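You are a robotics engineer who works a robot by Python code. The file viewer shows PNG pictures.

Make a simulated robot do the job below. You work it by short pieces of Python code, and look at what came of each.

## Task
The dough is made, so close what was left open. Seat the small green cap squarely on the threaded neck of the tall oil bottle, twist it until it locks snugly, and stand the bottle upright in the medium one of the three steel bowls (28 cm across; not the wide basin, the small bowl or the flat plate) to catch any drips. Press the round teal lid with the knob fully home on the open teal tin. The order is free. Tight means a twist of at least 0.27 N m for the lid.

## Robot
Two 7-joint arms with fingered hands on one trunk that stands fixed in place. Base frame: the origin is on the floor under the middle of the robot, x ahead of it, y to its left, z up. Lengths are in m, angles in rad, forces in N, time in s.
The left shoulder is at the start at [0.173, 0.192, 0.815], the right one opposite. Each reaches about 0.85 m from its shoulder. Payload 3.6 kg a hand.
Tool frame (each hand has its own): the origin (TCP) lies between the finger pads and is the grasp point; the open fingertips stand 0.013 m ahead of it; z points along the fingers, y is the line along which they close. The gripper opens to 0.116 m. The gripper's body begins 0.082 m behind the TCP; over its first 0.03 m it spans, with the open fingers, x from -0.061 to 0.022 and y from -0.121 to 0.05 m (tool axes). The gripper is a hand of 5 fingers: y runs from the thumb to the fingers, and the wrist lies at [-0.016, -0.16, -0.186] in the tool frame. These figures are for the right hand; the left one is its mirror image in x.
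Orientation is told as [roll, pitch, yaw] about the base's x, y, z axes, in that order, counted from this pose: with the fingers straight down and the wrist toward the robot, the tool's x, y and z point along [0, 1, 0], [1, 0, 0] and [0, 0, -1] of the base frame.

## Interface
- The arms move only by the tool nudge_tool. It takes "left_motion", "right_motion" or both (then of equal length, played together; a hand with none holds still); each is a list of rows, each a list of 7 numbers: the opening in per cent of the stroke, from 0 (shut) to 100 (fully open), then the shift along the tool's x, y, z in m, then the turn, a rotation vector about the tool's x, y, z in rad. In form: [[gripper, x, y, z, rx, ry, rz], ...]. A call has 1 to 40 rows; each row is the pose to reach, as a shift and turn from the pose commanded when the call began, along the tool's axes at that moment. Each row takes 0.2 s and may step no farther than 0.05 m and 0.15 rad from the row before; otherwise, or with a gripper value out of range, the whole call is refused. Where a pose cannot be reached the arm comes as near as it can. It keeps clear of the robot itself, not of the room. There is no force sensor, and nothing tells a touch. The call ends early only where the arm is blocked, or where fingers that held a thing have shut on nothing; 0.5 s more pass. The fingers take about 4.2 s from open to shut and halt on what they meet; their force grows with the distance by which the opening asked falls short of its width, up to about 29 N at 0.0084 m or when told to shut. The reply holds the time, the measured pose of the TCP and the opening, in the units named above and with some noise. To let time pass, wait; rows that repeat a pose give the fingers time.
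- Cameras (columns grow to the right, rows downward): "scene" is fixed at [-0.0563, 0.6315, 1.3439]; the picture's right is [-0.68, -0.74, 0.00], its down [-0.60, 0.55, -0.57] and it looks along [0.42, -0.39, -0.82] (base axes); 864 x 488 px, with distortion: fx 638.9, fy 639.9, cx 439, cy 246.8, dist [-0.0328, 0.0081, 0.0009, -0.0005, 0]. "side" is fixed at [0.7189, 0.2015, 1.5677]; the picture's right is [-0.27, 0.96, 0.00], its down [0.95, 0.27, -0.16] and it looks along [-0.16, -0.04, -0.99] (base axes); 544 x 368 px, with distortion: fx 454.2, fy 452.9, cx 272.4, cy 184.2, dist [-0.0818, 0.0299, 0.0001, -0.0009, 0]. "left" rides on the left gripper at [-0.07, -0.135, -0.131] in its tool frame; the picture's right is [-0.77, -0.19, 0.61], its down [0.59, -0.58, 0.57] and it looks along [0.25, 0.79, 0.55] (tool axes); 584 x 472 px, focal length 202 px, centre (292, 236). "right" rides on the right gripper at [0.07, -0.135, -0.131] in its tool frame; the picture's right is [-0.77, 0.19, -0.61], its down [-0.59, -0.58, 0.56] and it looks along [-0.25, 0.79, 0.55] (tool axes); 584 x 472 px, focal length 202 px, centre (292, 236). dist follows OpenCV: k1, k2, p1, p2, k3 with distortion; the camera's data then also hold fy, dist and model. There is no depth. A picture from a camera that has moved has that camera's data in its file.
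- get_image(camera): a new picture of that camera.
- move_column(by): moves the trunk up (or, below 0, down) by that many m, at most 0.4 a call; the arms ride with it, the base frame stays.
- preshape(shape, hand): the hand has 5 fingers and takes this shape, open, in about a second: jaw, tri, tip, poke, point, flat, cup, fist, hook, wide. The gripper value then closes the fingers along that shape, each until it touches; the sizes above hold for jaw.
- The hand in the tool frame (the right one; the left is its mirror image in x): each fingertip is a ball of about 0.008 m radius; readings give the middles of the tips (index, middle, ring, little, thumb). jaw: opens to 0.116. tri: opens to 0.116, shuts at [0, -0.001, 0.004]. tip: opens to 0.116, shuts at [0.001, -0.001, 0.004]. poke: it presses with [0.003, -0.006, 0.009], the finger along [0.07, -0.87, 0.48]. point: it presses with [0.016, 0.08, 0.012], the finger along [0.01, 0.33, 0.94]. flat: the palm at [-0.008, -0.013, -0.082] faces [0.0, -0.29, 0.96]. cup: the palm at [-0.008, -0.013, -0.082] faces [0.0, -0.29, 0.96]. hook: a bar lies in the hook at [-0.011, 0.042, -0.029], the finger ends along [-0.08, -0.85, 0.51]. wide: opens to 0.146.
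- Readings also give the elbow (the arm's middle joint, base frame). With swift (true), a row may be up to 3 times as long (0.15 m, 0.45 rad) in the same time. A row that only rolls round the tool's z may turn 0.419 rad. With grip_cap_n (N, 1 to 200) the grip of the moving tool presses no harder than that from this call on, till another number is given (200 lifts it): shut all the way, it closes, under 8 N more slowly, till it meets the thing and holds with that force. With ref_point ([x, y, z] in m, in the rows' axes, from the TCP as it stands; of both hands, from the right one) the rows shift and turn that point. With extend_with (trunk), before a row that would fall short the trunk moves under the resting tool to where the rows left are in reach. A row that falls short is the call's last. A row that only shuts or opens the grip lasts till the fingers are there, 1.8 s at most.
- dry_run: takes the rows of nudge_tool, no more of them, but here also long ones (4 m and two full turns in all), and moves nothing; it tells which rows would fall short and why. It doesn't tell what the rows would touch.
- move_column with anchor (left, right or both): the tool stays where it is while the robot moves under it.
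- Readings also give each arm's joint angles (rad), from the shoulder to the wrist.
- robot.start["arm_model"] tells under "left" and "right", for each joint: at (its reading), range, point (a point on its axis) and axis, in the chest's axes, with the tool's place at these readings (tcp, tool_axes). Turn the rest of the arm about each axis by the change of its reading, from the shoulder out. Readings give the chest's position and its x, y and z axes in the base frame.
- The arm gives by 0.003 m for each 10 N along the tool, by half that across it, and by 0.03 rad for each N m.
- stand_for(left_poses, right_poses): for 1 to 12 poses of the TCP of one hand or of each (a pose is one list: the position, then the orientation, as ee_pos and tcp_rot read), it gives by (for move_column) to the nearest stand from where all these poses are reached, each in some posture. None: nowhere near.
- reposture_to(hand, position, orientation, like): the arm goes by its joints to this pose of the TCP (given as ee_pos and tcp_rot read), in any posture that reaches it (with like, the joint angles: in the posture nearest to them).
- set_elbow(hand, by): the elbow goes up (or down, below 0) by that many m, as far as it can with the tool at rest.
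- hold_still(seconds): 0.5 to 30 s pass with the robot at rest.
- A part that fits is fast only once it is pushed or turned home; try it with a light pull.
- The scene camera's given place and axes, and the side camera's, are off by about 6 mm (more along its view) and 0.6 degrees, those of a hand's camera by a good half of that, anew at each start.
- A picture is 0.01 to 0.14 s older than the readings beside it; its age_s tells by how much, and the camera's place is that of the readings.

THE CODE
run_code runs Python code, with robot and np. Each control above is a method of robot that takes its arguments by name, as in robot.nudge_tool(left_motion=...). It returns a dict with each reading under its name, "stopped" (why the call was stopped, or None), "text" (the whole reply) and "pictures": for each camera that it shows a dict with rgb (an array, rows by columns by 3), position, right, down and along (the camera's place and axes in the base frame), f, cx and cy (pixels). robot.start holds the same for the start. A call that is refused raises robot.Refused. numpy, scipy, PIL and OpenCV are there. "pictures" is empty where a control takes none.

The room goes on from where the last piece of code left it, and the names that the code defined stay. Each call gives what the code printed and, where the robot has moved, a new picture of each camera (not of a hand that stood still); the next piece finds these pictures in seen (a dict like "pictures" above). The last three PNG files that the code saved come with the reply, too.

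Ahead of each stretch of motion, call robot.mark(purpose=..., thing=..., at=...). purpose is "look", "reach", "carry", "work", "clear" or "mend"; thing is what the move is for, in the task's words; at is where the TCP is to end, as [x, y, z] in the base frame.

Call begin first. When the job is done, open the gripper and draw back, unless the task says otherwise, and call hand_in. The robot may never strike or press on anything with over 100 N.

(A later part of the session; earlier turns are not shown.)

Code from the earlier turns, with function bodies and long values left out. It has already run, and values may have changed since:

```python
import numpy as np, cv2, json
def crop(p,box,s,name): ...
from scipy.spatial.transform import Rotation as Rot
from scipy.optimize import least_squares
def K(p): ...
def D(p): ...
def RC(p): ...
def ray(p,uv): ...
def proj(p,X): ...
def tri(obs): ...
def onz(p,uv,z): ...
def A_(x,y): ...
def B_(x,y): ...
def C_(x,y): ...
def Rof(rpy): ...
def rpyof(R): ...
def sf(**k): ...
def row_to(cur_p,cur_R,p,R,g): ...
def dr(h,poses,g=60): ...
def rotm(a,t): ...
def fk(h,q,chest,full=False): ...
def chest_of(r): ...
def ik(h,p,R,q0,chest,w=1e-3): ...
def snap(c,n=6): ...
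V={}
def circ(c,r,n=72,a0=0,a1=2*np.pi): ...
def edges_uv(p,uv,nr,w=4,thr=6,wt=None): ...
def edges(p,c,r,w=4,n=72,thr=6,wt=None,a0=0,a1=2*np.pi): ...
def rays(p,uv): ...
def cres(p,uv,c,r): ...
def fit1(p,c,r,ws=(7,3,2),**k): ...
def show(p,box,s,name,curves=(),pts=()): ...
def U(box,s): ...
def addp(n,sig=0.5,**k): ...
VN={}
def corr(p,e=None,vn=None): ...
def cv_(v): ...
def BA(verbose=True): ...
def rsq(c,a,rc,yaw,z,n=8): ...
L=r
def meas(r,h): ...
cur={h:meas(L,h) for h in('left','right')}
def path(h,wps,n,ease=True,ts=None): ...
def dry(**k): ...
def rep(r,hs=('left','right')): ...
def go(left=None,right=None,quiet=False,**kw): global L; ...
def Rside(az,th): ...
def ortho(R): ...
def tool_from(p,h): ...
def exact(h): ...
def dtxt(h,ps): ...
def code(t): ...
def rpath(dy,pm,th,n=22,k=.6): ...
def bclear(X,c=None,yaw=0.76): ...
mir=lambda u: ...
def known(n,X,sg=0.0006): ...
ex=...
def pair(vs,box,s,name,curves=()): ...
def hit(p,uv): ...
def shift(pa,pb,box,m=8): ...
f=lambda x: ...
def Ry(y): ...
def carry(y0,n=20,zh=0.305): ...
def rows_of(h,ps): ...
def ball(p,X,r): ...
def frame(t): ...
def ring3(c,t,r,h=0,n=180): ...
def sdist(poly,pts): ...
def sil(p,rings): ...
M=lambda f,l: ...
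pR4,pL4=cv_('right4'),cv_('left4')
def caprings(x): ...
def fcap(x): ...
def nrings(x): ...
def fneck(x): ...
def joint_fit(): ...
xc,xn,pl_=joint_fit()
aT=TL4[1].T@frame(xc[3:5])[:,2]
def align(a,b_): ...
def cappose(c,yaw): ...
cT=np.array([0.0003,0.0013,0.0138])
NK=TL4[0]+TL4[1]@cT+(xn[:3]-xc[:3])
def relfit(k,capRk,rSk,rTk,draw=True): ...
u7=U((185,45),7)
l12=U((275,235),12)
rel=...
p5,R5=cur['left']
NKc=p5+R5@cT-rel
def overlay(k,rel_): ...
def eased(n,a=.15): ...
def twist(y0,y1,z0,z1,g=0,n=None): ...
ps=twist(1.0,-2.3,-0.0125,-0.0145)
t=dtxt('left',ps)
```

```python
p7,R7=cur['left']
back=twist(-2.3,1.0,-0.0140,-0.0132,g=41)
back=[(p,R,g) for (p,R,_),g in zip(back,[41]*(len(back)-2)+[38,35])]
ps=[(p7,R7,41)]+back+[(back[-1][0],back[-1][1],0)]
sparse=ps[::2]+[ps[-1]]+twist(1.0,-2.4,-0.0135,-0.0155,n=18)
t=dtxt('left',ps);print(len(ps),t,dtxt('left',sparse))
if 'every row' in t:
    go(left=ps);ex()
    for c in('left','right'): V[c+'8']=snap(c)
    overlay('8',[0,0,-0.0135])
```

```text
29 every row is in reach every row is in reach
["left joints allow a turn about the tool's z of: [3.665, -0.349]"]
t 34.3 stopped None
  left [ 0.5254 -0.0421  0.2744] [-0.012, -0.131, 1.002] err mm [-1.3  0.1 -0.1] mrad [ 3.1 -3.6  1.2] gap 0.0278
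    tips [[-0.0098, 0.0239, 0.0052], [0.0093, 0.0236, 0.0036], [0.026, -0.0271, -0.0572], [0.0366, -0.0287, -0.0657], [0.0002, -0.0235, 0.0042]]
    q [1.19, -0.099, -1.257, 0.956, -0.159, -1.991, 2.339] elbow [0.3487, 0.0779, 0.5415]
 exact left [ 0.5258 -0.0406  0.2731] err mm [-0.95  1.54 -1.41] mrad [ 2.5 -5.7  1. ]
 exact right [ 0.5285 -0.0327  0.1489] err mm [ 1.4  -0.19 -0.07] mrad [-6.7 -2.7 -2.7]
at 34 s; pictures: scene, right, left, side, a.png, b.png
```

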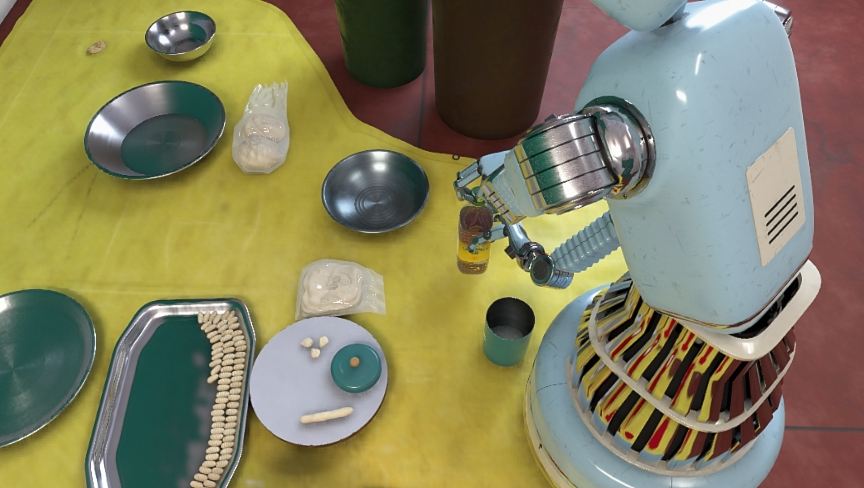

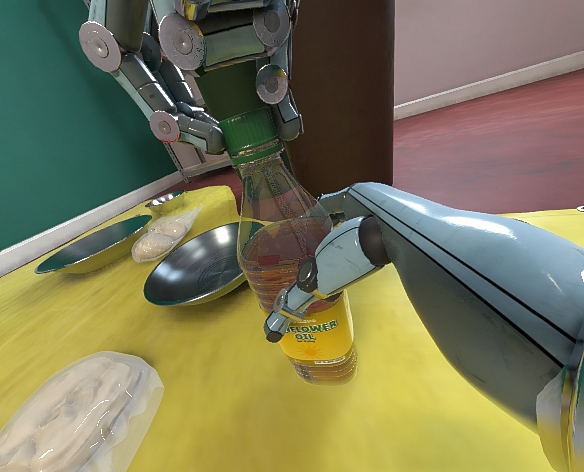

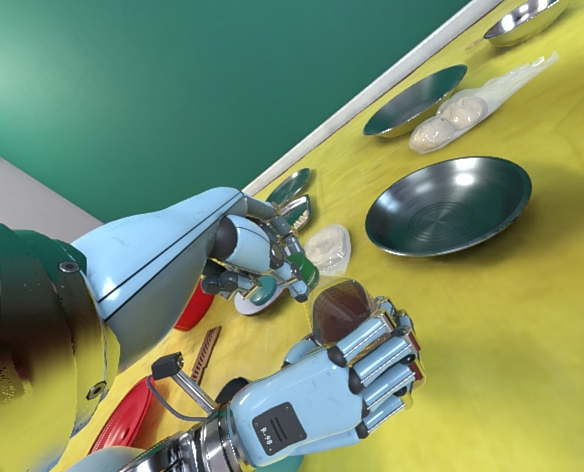

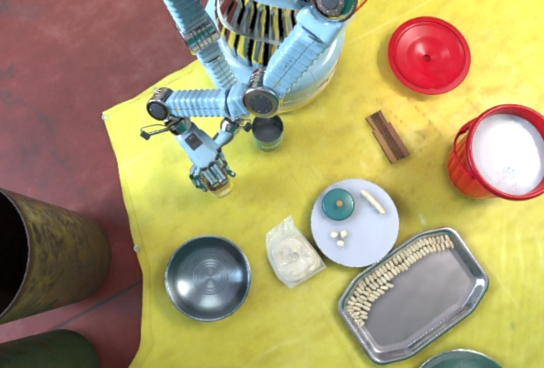

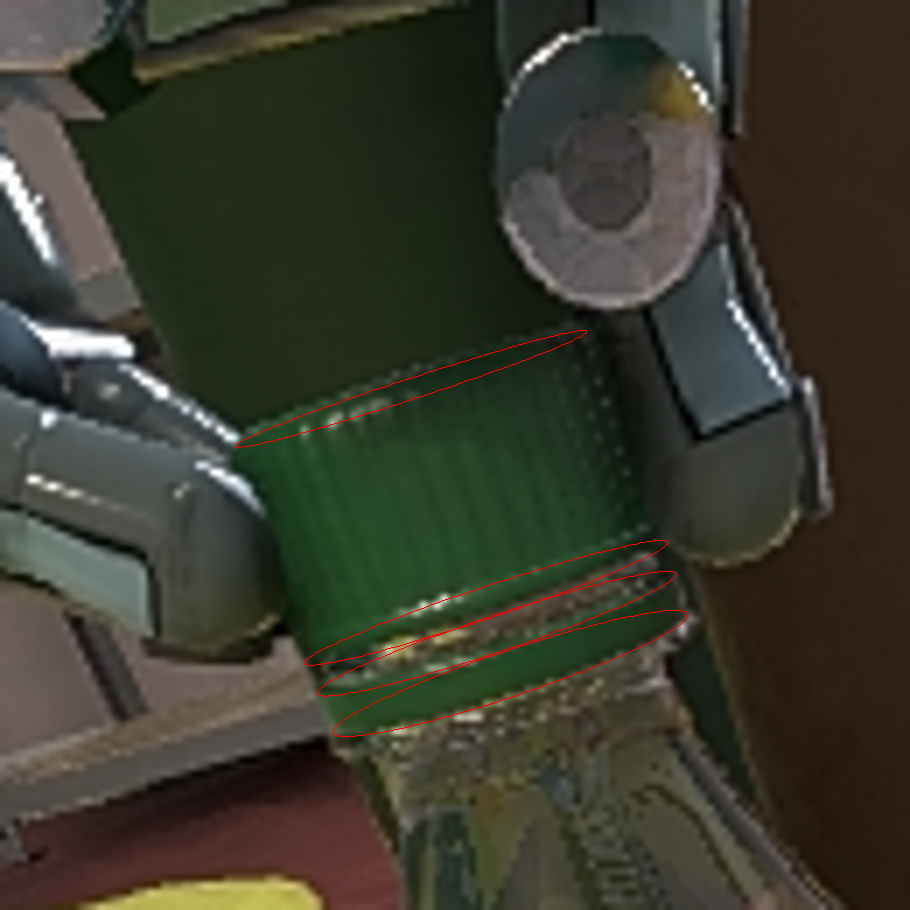

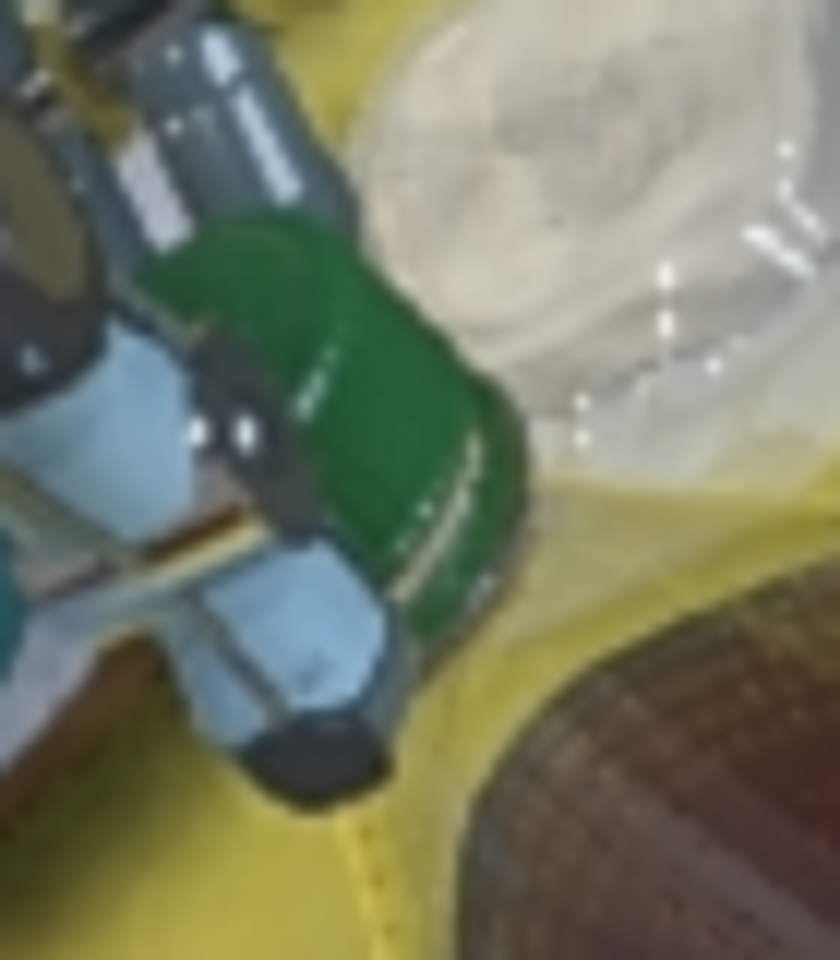

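```python
ps=twist(1.0,-2.3,-0.0135,-0.0157);t=dtxt('left',ps);print(len(ps),t)
if 'every row' in t:
    go(left=ps);ex();rep(L,['right'])
    for c in('left','right'): V[c+'9']=snap(c)
    overlay('9',[0,0,-0.0155])
```

```text
27 every row is in reach
["left joints allow a turn about the tool's z of: [0.0, -0.873]"]
t 40.5 stopped None
  left [ 0.5316 -0.0419  0.2766] [-0.003, -0.132, -2.298] err mm [ 1.5 -4.7  4.6] mrad [-9.2 -2.   2.3] gap 0.0076
    tips [[-0.0076, 0.0061, 0.003], [0.0096, 0.0047, 0.0016], [0.0263, -0.0247, -0.0647], [0.0379, -0.0274, -0.0713], [-0.001, -0.0037, -0.0002]]
    q [1.435, 0.365, -1.162, 0.585, -1.042, 1.384, 1.028] elbow [0.452, 0.19, 0.5983]
 exact left [ 0.5315 -0.0427  0.2743] err mm [ 1.34 -5.51  2.27] mrad [-7.3 -0.9 -0.5]
 exact right [ 0.5244 -0.026   0.1528] err mm [-2.76  6.55  3.83] mrad [-21.5 -32.    4. ]
t 40.5 stopped None
  right [ 0.5249 -0.0261  0.1501] [0.968, -0.067, -0.808] err mm [-2.2  6.4  1.2] mrad [-24.3 -31.8   3.2] gap 0.0878
    tips [[0.0102, 0.0451, 0.0054], [-0.0089, 0.0481, 0.0042], [-0.0272, 0.0492, -0.001], [-0.0439, 0.0468, -0.0161], [-0.0036, -0.052, 0.0057]]
    q [0.648, -0.061, -0.691, 0.485, 1.302, 1.065, 0.436] elbow [0.2208, -0.1332, 0.4871]
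at 41 s; pictures: scene, right, left, side, a.png, b.png
```

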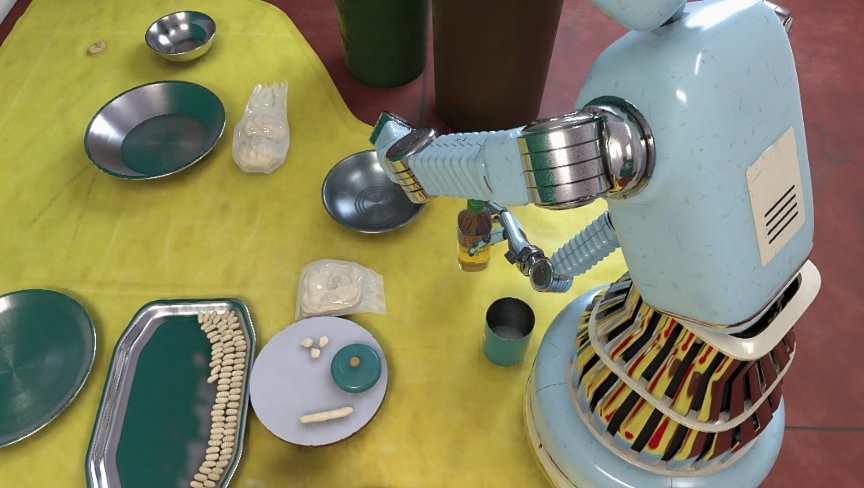

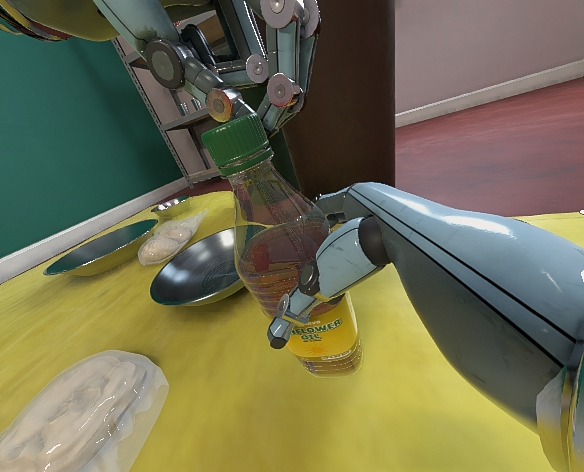

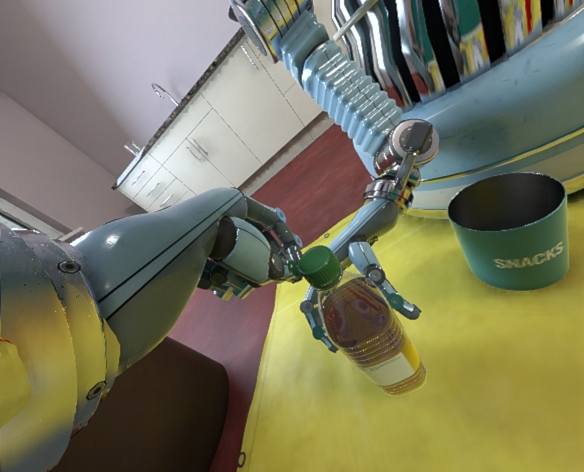

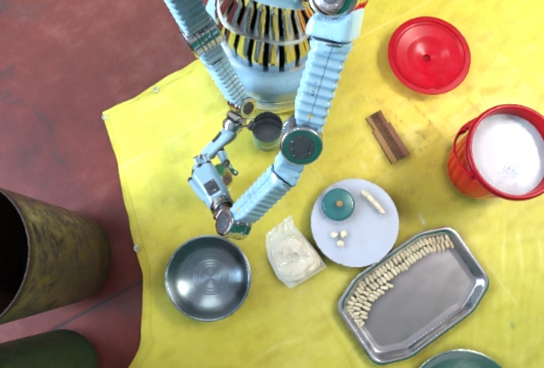

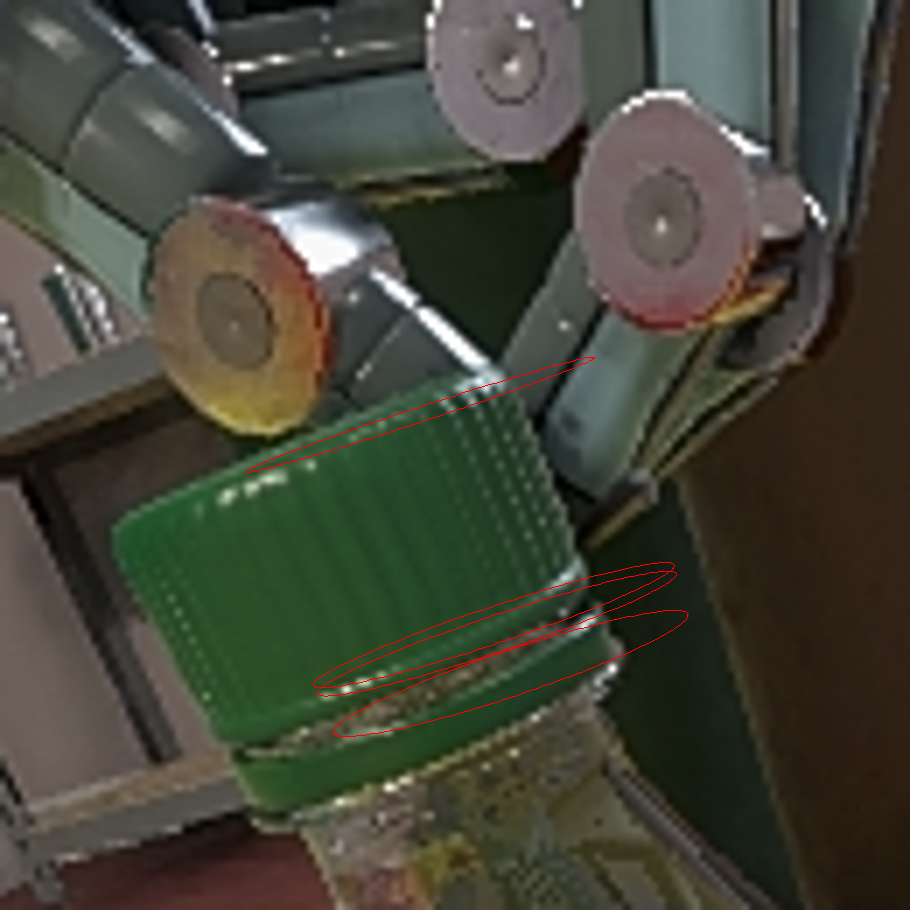

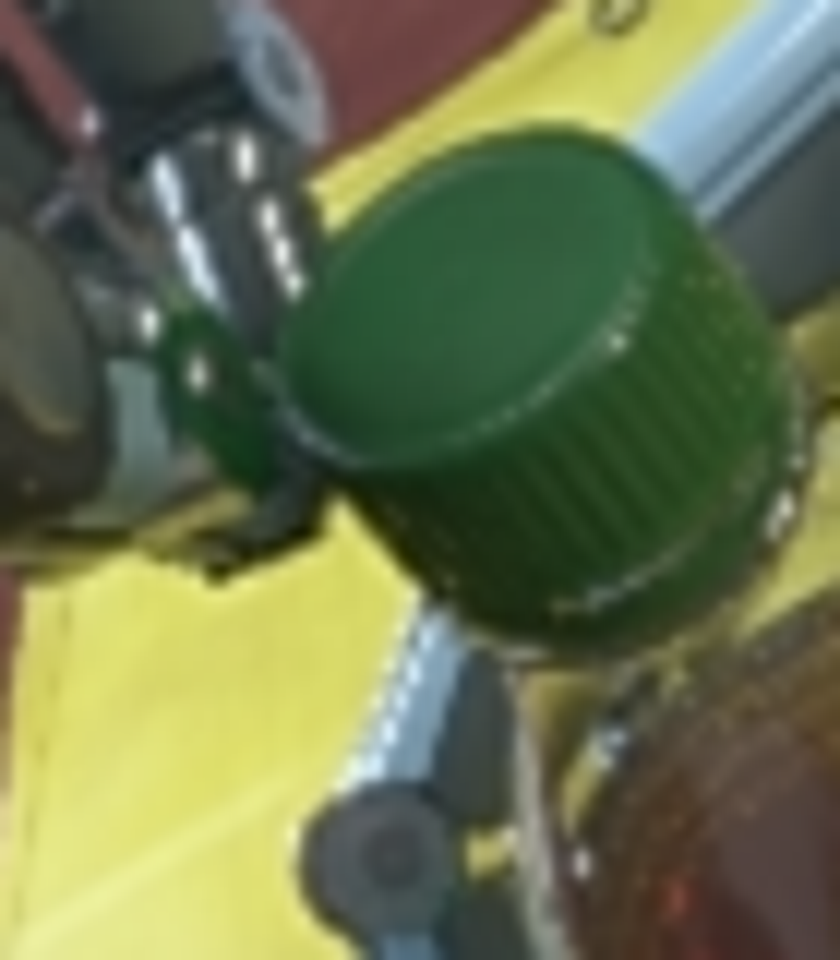

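```python
p9,R9=cur['left']
robot.mark(purpose='mend',thing='small green cap',at=[float(x) for x in p9])
go(left=[(p9,R9,g) for g in (12,17,22,27,32,37,42,47,52,57)]);ex();rep(L,['right'])
for c in('left','right','scene','side'): V[c+'10']=snap(c)
overlay('10',[0,0,-0.0145])
pair(['right8','right10'],(195,95,385,400),3,'c.png')
```

```text
["left joints allow a turn about the tool's z of: [0.0, -0.873]"]
t 63.9 stopped None
  left [ 0.5294 -0.0369  0.2724] [-0.012, -0.127, -2.297] err mm [-0.7  0.3  0.4] mrad [0.5 1.4 2.2] gap 0.0654
    tips [[-0.0094, 0.0405, 0.0059], [0.0089, 0.0398, 0.0035], [0.0252, -0.0264, -0.0517], [0.037, -0.0288, -0.0598], [0.0013, -0.0422, 0.0051]]
    q [1.428, 0.37, -1.166, 0.586, -1.049, 1.382, 1.03] elbow [0.4494, 0.1944, 0.5992]
 exact left [ 0.5266 -0.0377  0.2711] err mm [-3.51 -0.5  -0.91] mrad [ 2.3 -0.   1. ]
 exact right [ 0.5273 -0.0347  0.1495] err mm [ 0.19 -2.21  0.55] mrad [ 0.6  0.6 -2.4]
t 63.9 stopped None
  right [ 0.5293 -0.0331  0.148 ] [0.962, -0.027, -0.815] err mm [ 2.2 -0.6 -0.9] mrad [ 0.5  0.1 -4. ] gap 0.089
    tips [[0.0092, 0.0479, 0.0044], [-0.0086, 0.05, 0.0038], [-0.0273, 0.0513, -0.0009], [-0.0439, 0.0468, -0.0161], [-0.0032, -0.0488, 0.0053]]
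    q [0.614, -0.024, -0.67, 0.586, 1.332, 1.0, 0.389] elbow [0.2111, -0.1434, 0.4861]
at 64 s; pictures: scene, right, left, side, a.png, b.png, c.png
```

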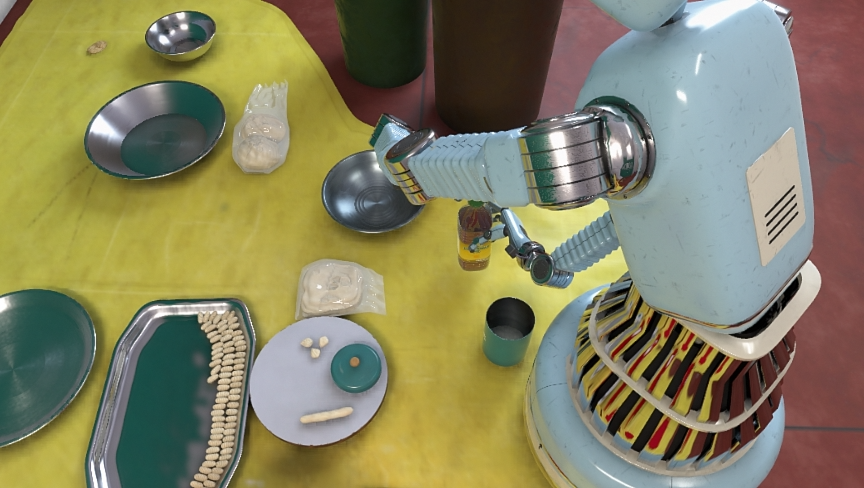

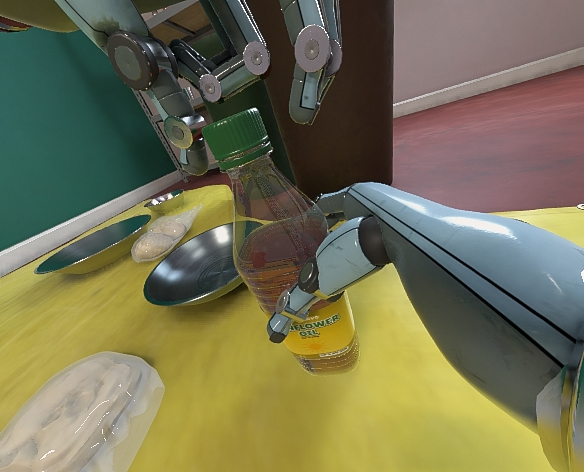

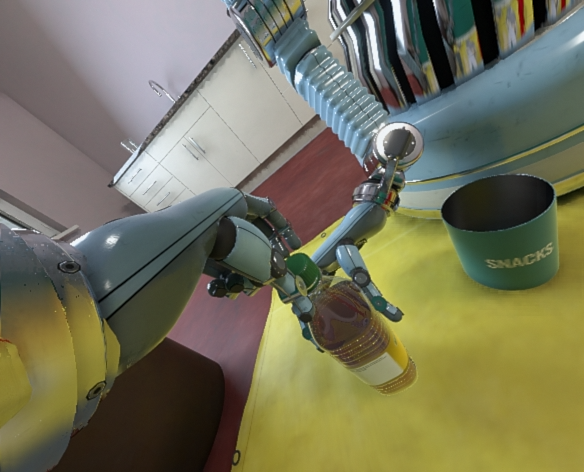

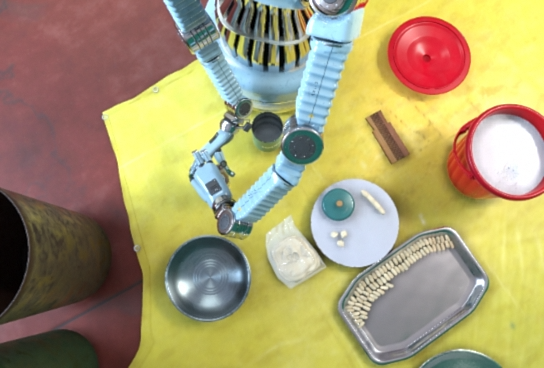

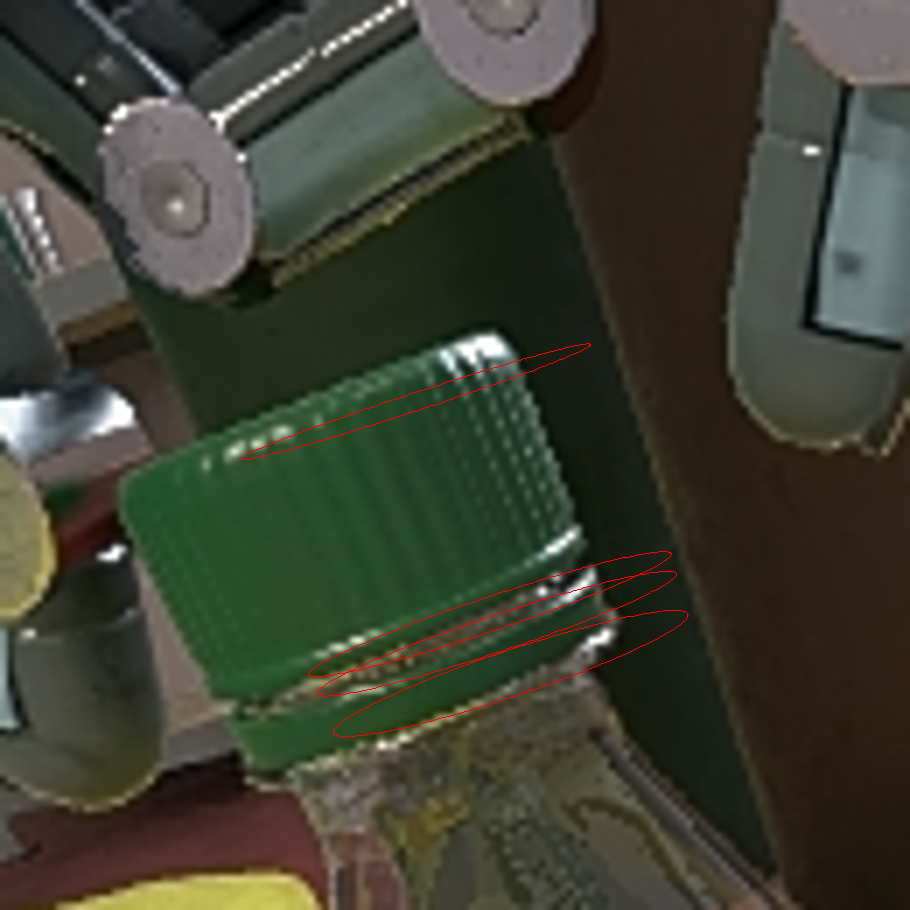

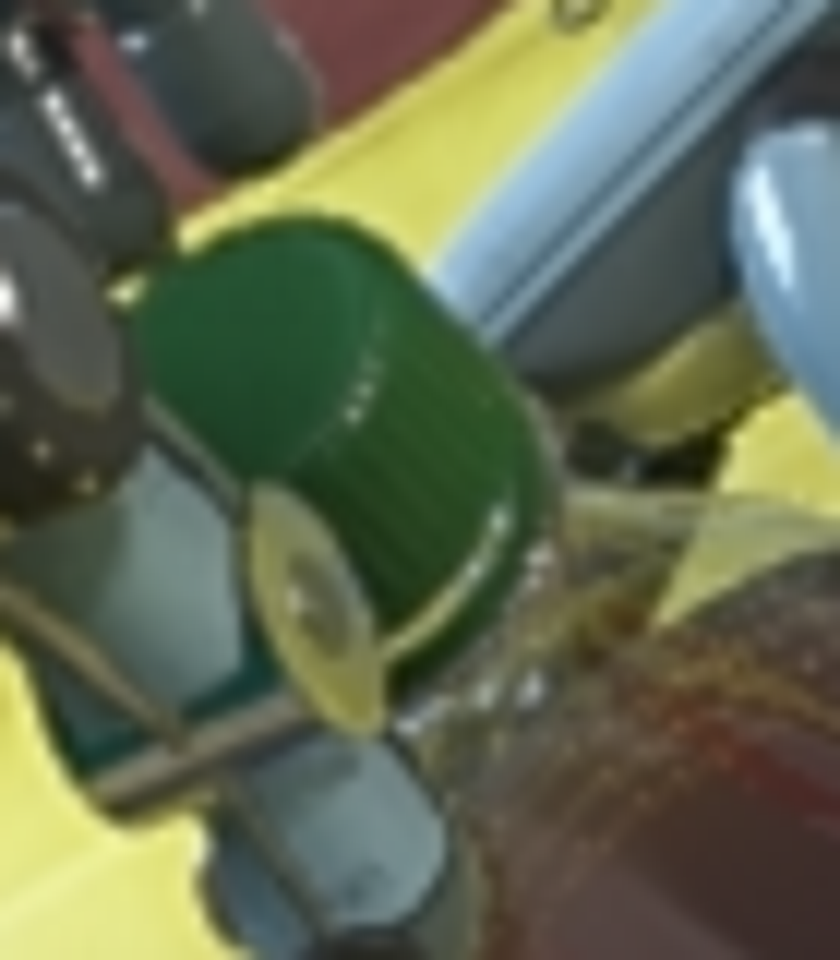

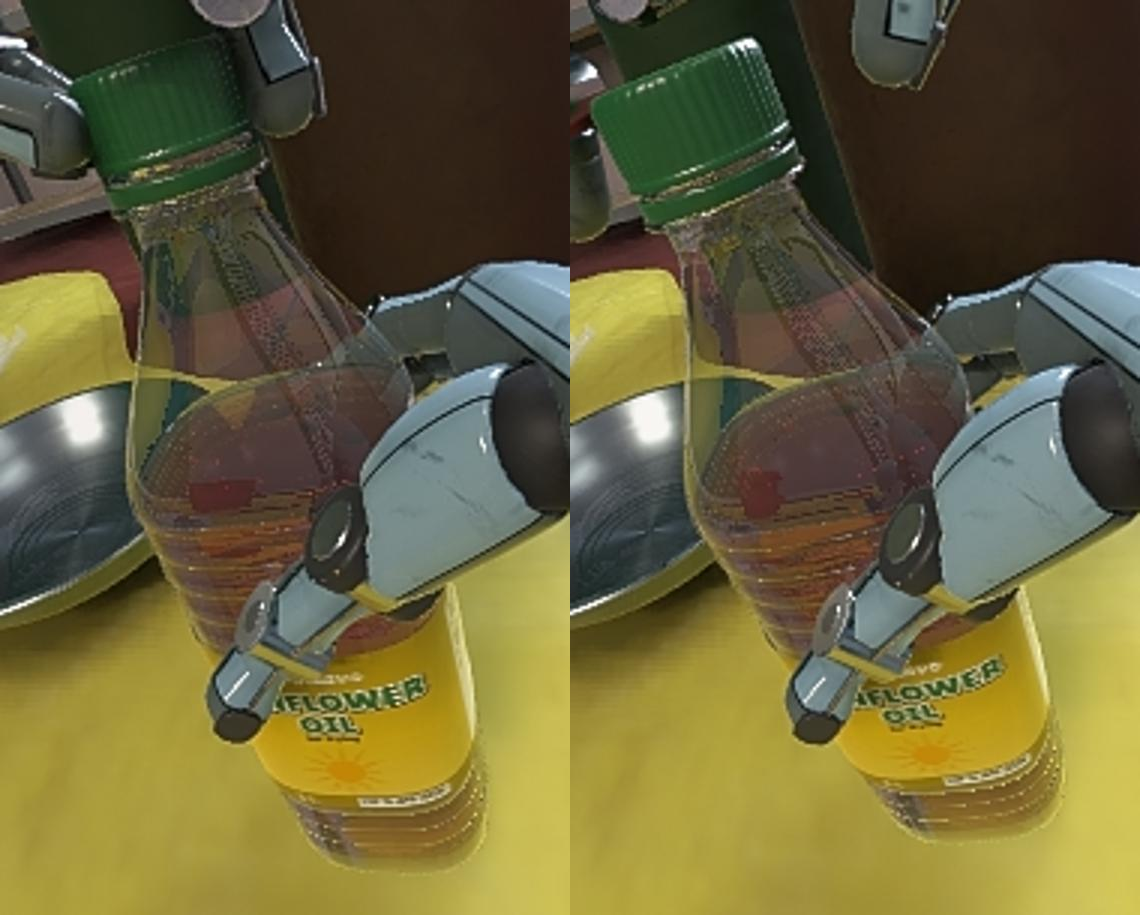

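```python
BOT=xn[:2].copy();c0=np.r_[BOT,0]
def hit(p,uv):
    o,d=ray(p,uv)
    for s_ in np.r_[np.arange(0.05,0.6,0.0004),np.arange(1.3,1.8,.0005)]:
        X=o+s_*d
        if bclear(X,yaw=.79)<=0: return X
w7=U((185,60),7)
cR10=M(w7,[(122,490),(140,468),(250,420),(350,378),(450,340),(490,333),(515,355),(545,440),(582,535),(150,565),(180,630),(213,692)])
cL10=M(l12,[(140,305),(200,250),(270,217),(330,218),(390,255),(450,330),(500,395)])
pRa=pR4;obs=[]
# left camera: place it so that the cap of picture 7 lands where the right camera has it
pLa=cv_('left7');x7=xc.copy();x7[:3]=xn[:3]+[0,0,-.0135];x7[3:5]=0
cL7=M(l12,[(145,270),(200,232),(255,217),(310,232),(370,295),(430,360)])
def mv(p,d): q=dict(p);q['position']=p['position']+d[0]*p['right']+d[1]*p['down'];return q
d7=least_squares(lambda d:sdist(sil(mv(pLa,d),caprings(x7)),cL7),[0,0],x_scale=.001).x;pLa=mv(pLa,d7);print(d7)
for va,vb,p,box in(('right8','right10',pRa,(302,345,320,358)),('right8','right10',pRa,(295,319,339,343)),('right8','right10',pRa,(312,356,346,367)),('left7','left10',pLa,(372,358,396,386)),('left7','left10',pLa,(390,362,424,396)),('scene4','scene10',cv_('scene4'),(459,250,490,276))):
    d,mx=shift(V[va],V[vb],box,12);uv=np.array([(box[0]+box[2]-1)/2,(box[1]+box[3]-1)/2]);X=hit(p,uv);print(va,X,d,round(mx,2))
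    obs.append((p,X,proj(p,X)[0]+d))
def capx(x):
    y=xc.copy();y[:3]=c0+x[:3]+Rot.from_rotvec(x[3:]).apply(xn[:3]+[0,0,-.0142]-c0);y[3:5]=x[3:5];return y
f=lambda x:np.concatenate([proj(p,c0+x[:3]+Rot.from_rotvec(x[3:]).apply(X-c0))[0]-u for p,X,u in obs]+[sdist(sil(pRa,caprings(capx(x))),cR10)*.6,sdist(sil(pLa,caprings(capx(x))),cL10)*.6])
s=least_squares(f,[0.005,-.008,.002,-.05,-.03,0],x_scale=[.001]*3+[.01]*3);print(s.x,np.round(s.fun,1),capx(s.x)[:3]-xn[:3])
```

```text
[0.0014 0.0009]
right8 [ 0.4985 -0.0137  0.0795] [ 4.5    -5.8333] 0.76
right8 [ 0.4897 -0.0229  0.1121] [ 3.6667 -3.5   ] 0.6
right8 [ 0.489  -0.0237  0.0613] [ 0.1667 -8.    ] 0.67
left7 [ 0.5523 -0.0126  0.0877] [-1.5 -1. ] 0.82
left7 [ 0.542  -0.0027  0.0445] [-5.     -1.3333] 0.85
scene4 [ 0.4989 -0.0135  0.0582] [ 1.     -2.3333] 0.82
[ 0.0044 -0.0092  0.0028 -0.0689 -0.0149  0.0593] [-1.2  0.5 -1.7 -1.1  3.3  0.3 -0.4  1.   0.5  0.2  0.5  0.1  0.3 -0.2
 -0.1  0.  -0.   0.1  0.3  0.1  0.1  0.3  0.5  0.4 -0.3  0.   0.2  0.
 -0.4 -0.7 -0.7] [ 0.      0.0085 -0.0121]
at 64 s; pictures: none, as the robot has not moved
```

```python
tilt=np.array([s.x[3],s.x[4],0]);cb=c0+s.x[:3];Rinv=Rot.from_rotvec(-tilt).as_matrix()
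pR=cb*[1,1,0]+Rinv@(cur['right'][0]-cb);RR=Rinv@cur['right'][1];print(pR-cur['right'][0])
dN=np.r_[s.x[:2],0];n=21;yg=0.25
rr=path('right',[(pR,RR,0)],8);pr=rr+[rr[-1]]*(n-8)
k=np.r_[eased(8,.25),np.ones(n-8)]
gs=[57]*(n-6)+[54,50,47,44,42,40]
pl=[(*cappose(NKc+dN*kk+[0,0,-0.0157+0.0015*kk],-2.3+(yg+2.3)*u),g) for u,kk,g in zip(eased(n),k,gs)]
t=dtxt('left',pl);t2=dtxt('right',pr);print(t,t2)
if 'every row' in t and 'every row' in t2:
    go(left=pl,right=pr);NKc=NKc+dN
    for c in('left','right'): V[c+'11']=snap(c,2)
    overlay('11',dN*0+[0,0,-0.0142])
    show(cv_('right11'),(195,95,385,400),3,'c.png',[rsq(BOT+dN[:2],.038,.02,.82,z) for z in(0.005,0.183)]+[circ(np.r_[BOT+dN[:2],z],.0178) for z in(.258,.2757)])
```

```text
[ 0.0022 -0.0101 -0.0019]
every row is in reach every row is in reach
["left joints allow a turn about the tool's z of: [3.142, -1.222]", "right joints allow a turn about the tool's z of: [0.349, 0.0]"]
t 68.6 stopped None
  left [ 0.5281 -0.0506  0.2722] [-0.007, -0.124, 0.251] err mm [-1.6 -1.  -1.3] mrad [2.9 3.3 0.8] gap 0.0447
    tips [[-0.0091, 0.03, 0.005], [0.0089, 0.0308, 0.0039], [0.0253, -0.0268, -0.0511], [0.037, -0.0288, -0.0598], [-0.0002, -0.0306, 0.0047]]
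    q [1.152, 0.291, -1.541, 1.548, -0.333, -1.728, 2.004] elbow [0.3692, 0.1976, 0.5312]
  right [ 0.531  -0.0422  0.1456] [0.999, 0.03, -0.812] err mm [ 1.7  0.4 -1.4] mrad [-1.6 -2.3 -1.2] gap 0.0835
    tips [[0.0101, 0.047, 0.0047], [-0.0075, 0.0504, 0.0038], [-0.0265, 0.0505, -0.0018], [-0.0439, 0.0468, -0.0161], [-0.0041, -0.0505, 0.0059]]
    q [0.592, 0.019, -0.667, 0.653, 1.34, 0.941, 0.433] elbow [0.2066, -0.1583, 0.4843]
at 69 s; pictures: scene, right, left, side, a.png, b.png, c.png
```

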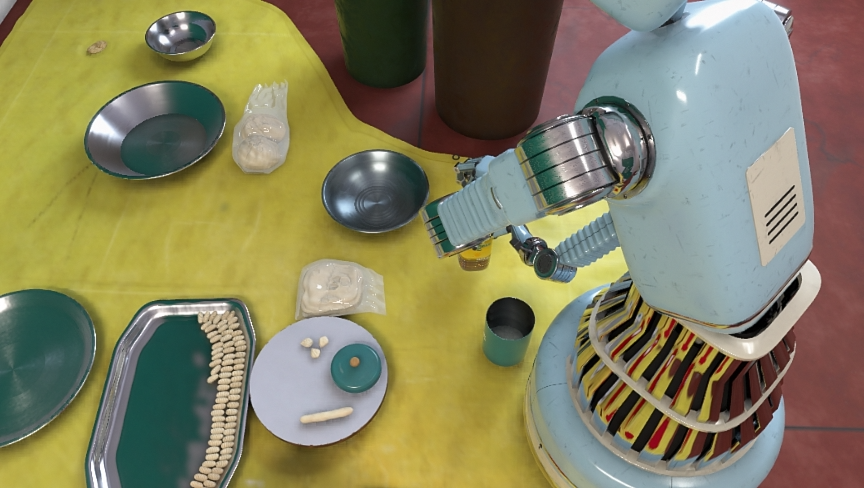

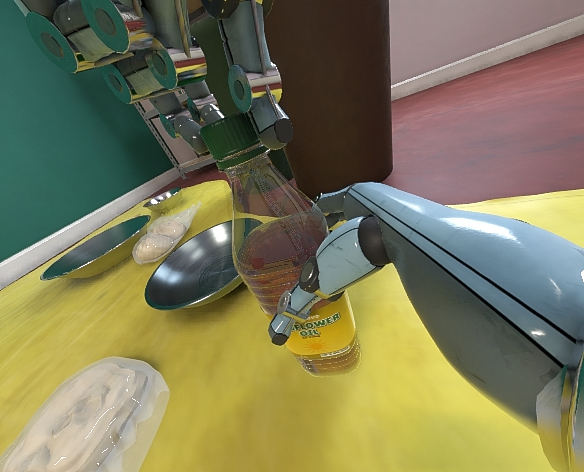

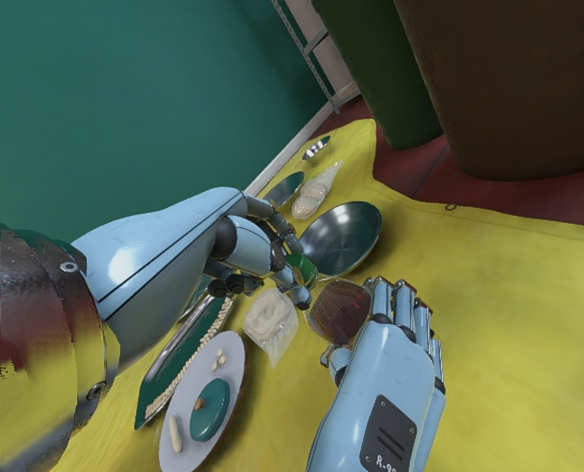

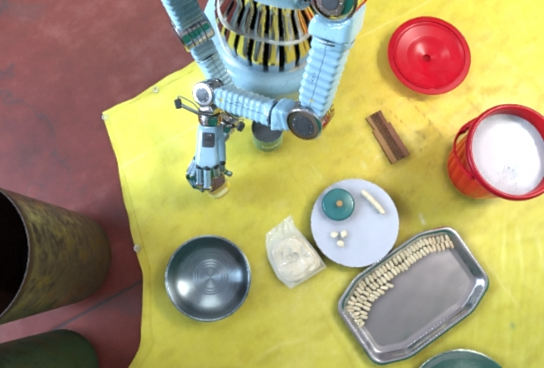

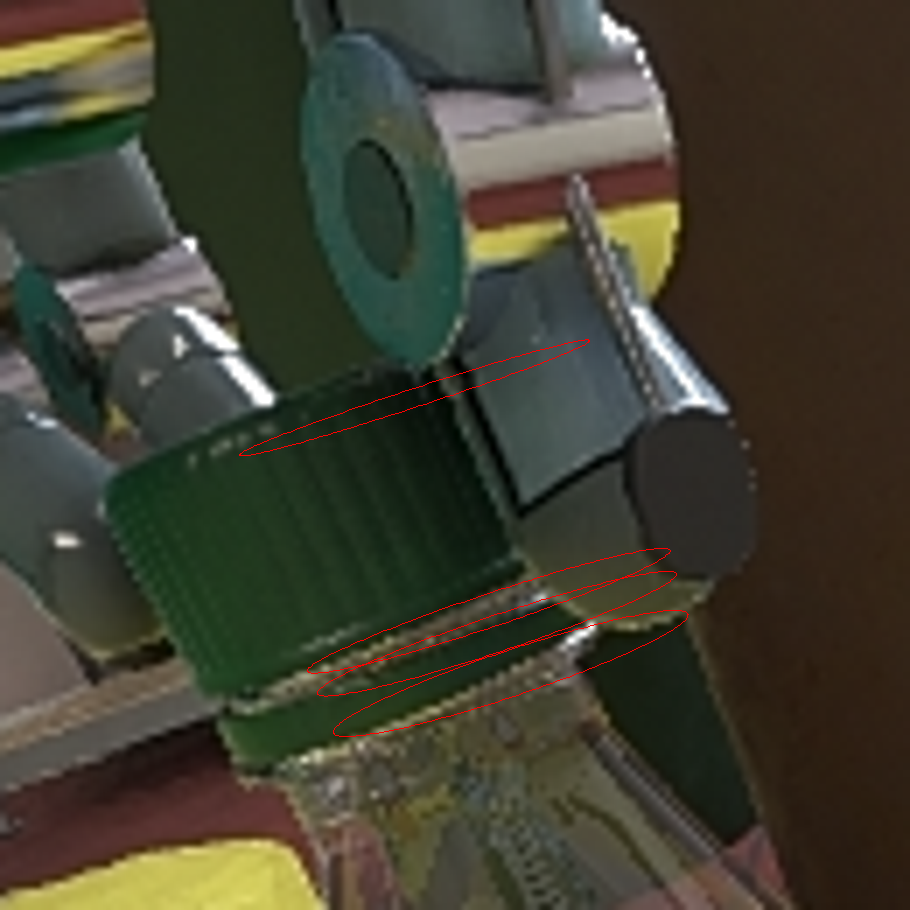

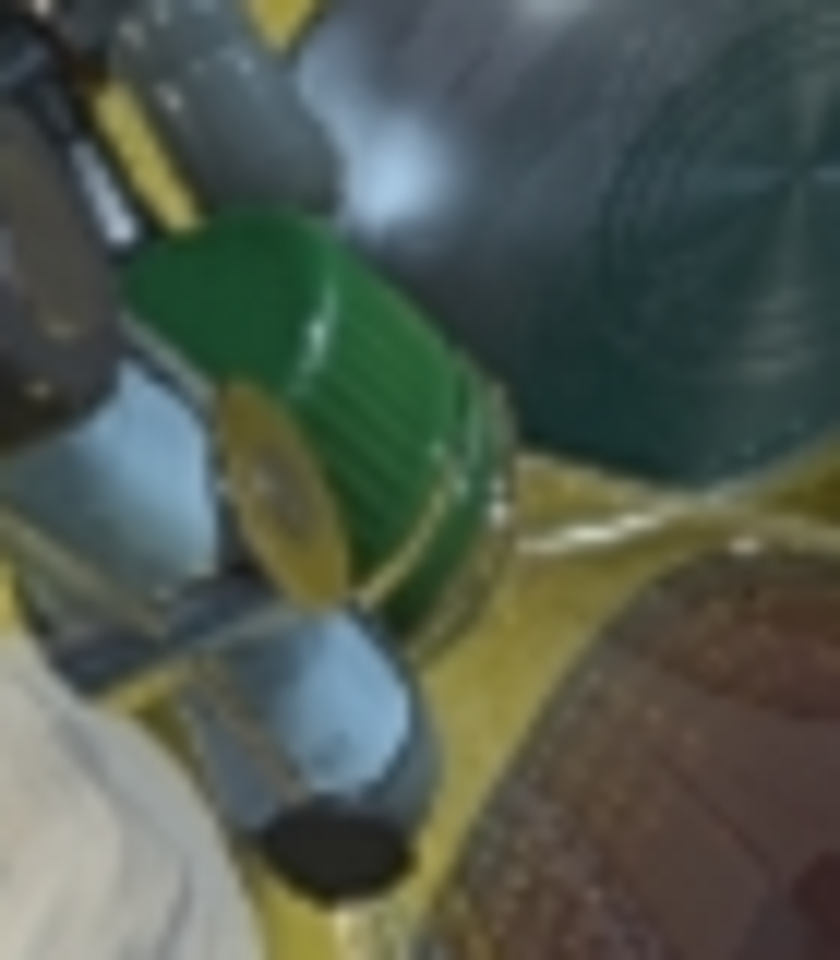

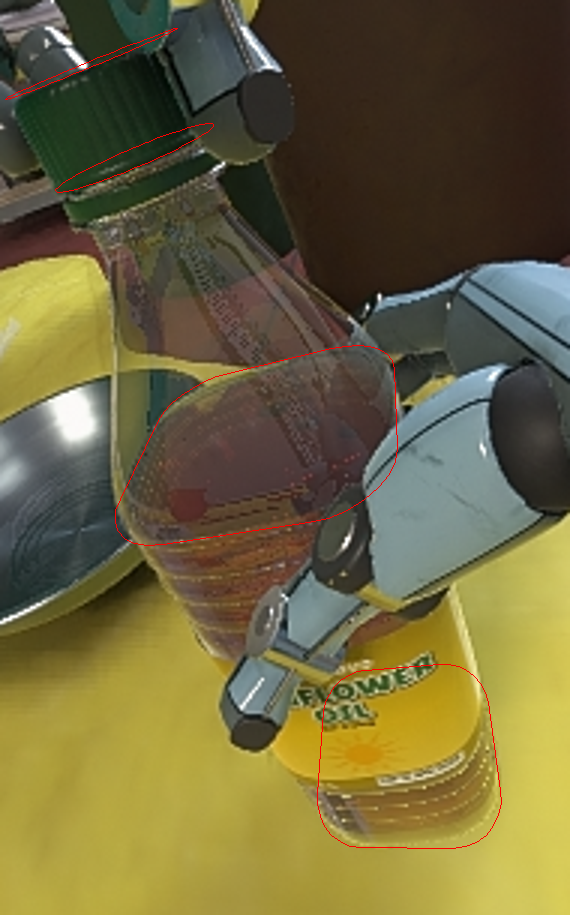

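```python
pg,Rg_=cur['left'];dd=0.001*Rg_[:,0];pg=pg+dd;NKc=NKc+dd
robot.mark(purpose='work',thing='small green cap',at=[float(x) for x in pg])
go(left=[(pg,Rg_,34),(pg,Rg_,0),(pg,Rg_,0),(pg,Rg_,0)],grip_cap_n=200);rep(L,['right'])
def grab(k,cs=('left','right')):
    for c in cs: V[c+k]=snap(c,1)
    for h in('left','right'):
        if h in cs:
            e=tool_from(V[h+k],h);print(' cam',h,'err mm',np.round((e[0]-cur[h][0])*1e3,2),'mrad',np.round(Rot.from_matrix(e[1]@cur[h][1].T).as_rotvec()*1e3,1))
grab('12')
go(left=twist(yg,yg-0.15,-0.0142,-0.0143,n=4));rep(L,['right']);grab('13')
pair(['right12','right13'],(185,60,315,190),5,'a.png');pair(['left12','left13'],(270,225,345,320),9,'b.png')
```

```text
["left joints allow a turn about the tool's z of: [3.142, -1.222]"]
t 70.5 stopped None
  left [ 0.5276 -0.0502  0.2724] [-0.006, -0.131, 0.25] err mm [-1.9 -1.5 -1.1] mrad [ 5.6 -3.3 -0.1] gap 0.0284
    tips [[-0.0109, 0.0237, 0.0047], [0.0105, 0.0254, 0.0052], [0.0251, -0.028, -0.0617], [0.0367, -0.0289, -0.0694], [0.0, -0.0198, 0.0044]]
    q [1.15, 0.29, -1.545, 1.546, -0.34, -1.731, 2.005] elbow [0.3695, 0.1963, 0.5298]
t 70.5 stopped None
  right [ 0.5308 -0.0421  0.1455] [1.0, 0.029, -0.816] err mm [ 1.5  0.5 -1.5] mrad [-1.7 -3.7 -5.2] gap 0.0835
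    tips [[0.0101, 0.047, 0.0047], [-0.0075, 0.0504, 0.0038], [-0.0265, 0.0505, -0.0018], [-0.0439, 0.0468, -0.0161], [-0.0041, -0.0505, 0.0059]]
    q [0.592, 0.017, -0.667, 0.654, 1.342, 0.942, 0.431] elbow [0.2052, -0.1582, 0.4802]
 cam left err mm [-2.09 -1.86 -1.5 ] mrad [ 3.  -3.3  1. ]
 cam right err mm [ 0.41  0.24 -0.6 ] mrad [ 0.8 -2.3 -3.5]
["left joints allow a turn about the tool's z of: [2.967, -1.396]"]
t 71.9 stopped None
  left [ 0.5277 -0.047   0.2735] [-0.006, -0.129, 0.113] err mm [-1.7  1.2  0.1] mrad [ 4.9 -2.1 12.9] gap 0.0287
    tips [[-0.0085, 0.0249, 0.0047], [0.0098, 0.0243, 0.0048], [0.0263, -0.0248, -0.0649], [0.0382, -0.0272, -0.0721], [-0.0023, -0.0197, 0.0043]]
    q [1.168, 0.37, -1.59, 1.623, -0.363, -1.642, 1.967] elbow [0.3791, 0.2177, 0.534]
t 71.9 stopped None
  right [ 0.5308 -0.0423  0.1455] [0.999, 0.03, -0.824] err mm [ 1.5  0.3 -1.5] mrad [ -1.6  -2.3 -13.2] gap 0.0838
    tips [[0.0101, 0.047, 0.0047], [-0.0092, 0.0498, 0.0044], [-0.0272, 0.0511, -0.0009], [-0.0439, 0.0468, -0.0161], [-0.0041, -0.0505, 0.0059]]
    q [0.593, 0.012, -0.663, 0.649, 1.344, 0.948, 0.428] elbow [0.2066, -0.1551, 0.4802]
 cam left err mm [-1.26 -0.97 -0.22] mrad [ 2.5 -2.1 14.3]
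 cam right err mm [ 1.01 -0.16 -1.  ] mrad [ -0.7  -1.2 -13.3]
at 72 s; pictures: scene, left, side, a.png, b.png
```

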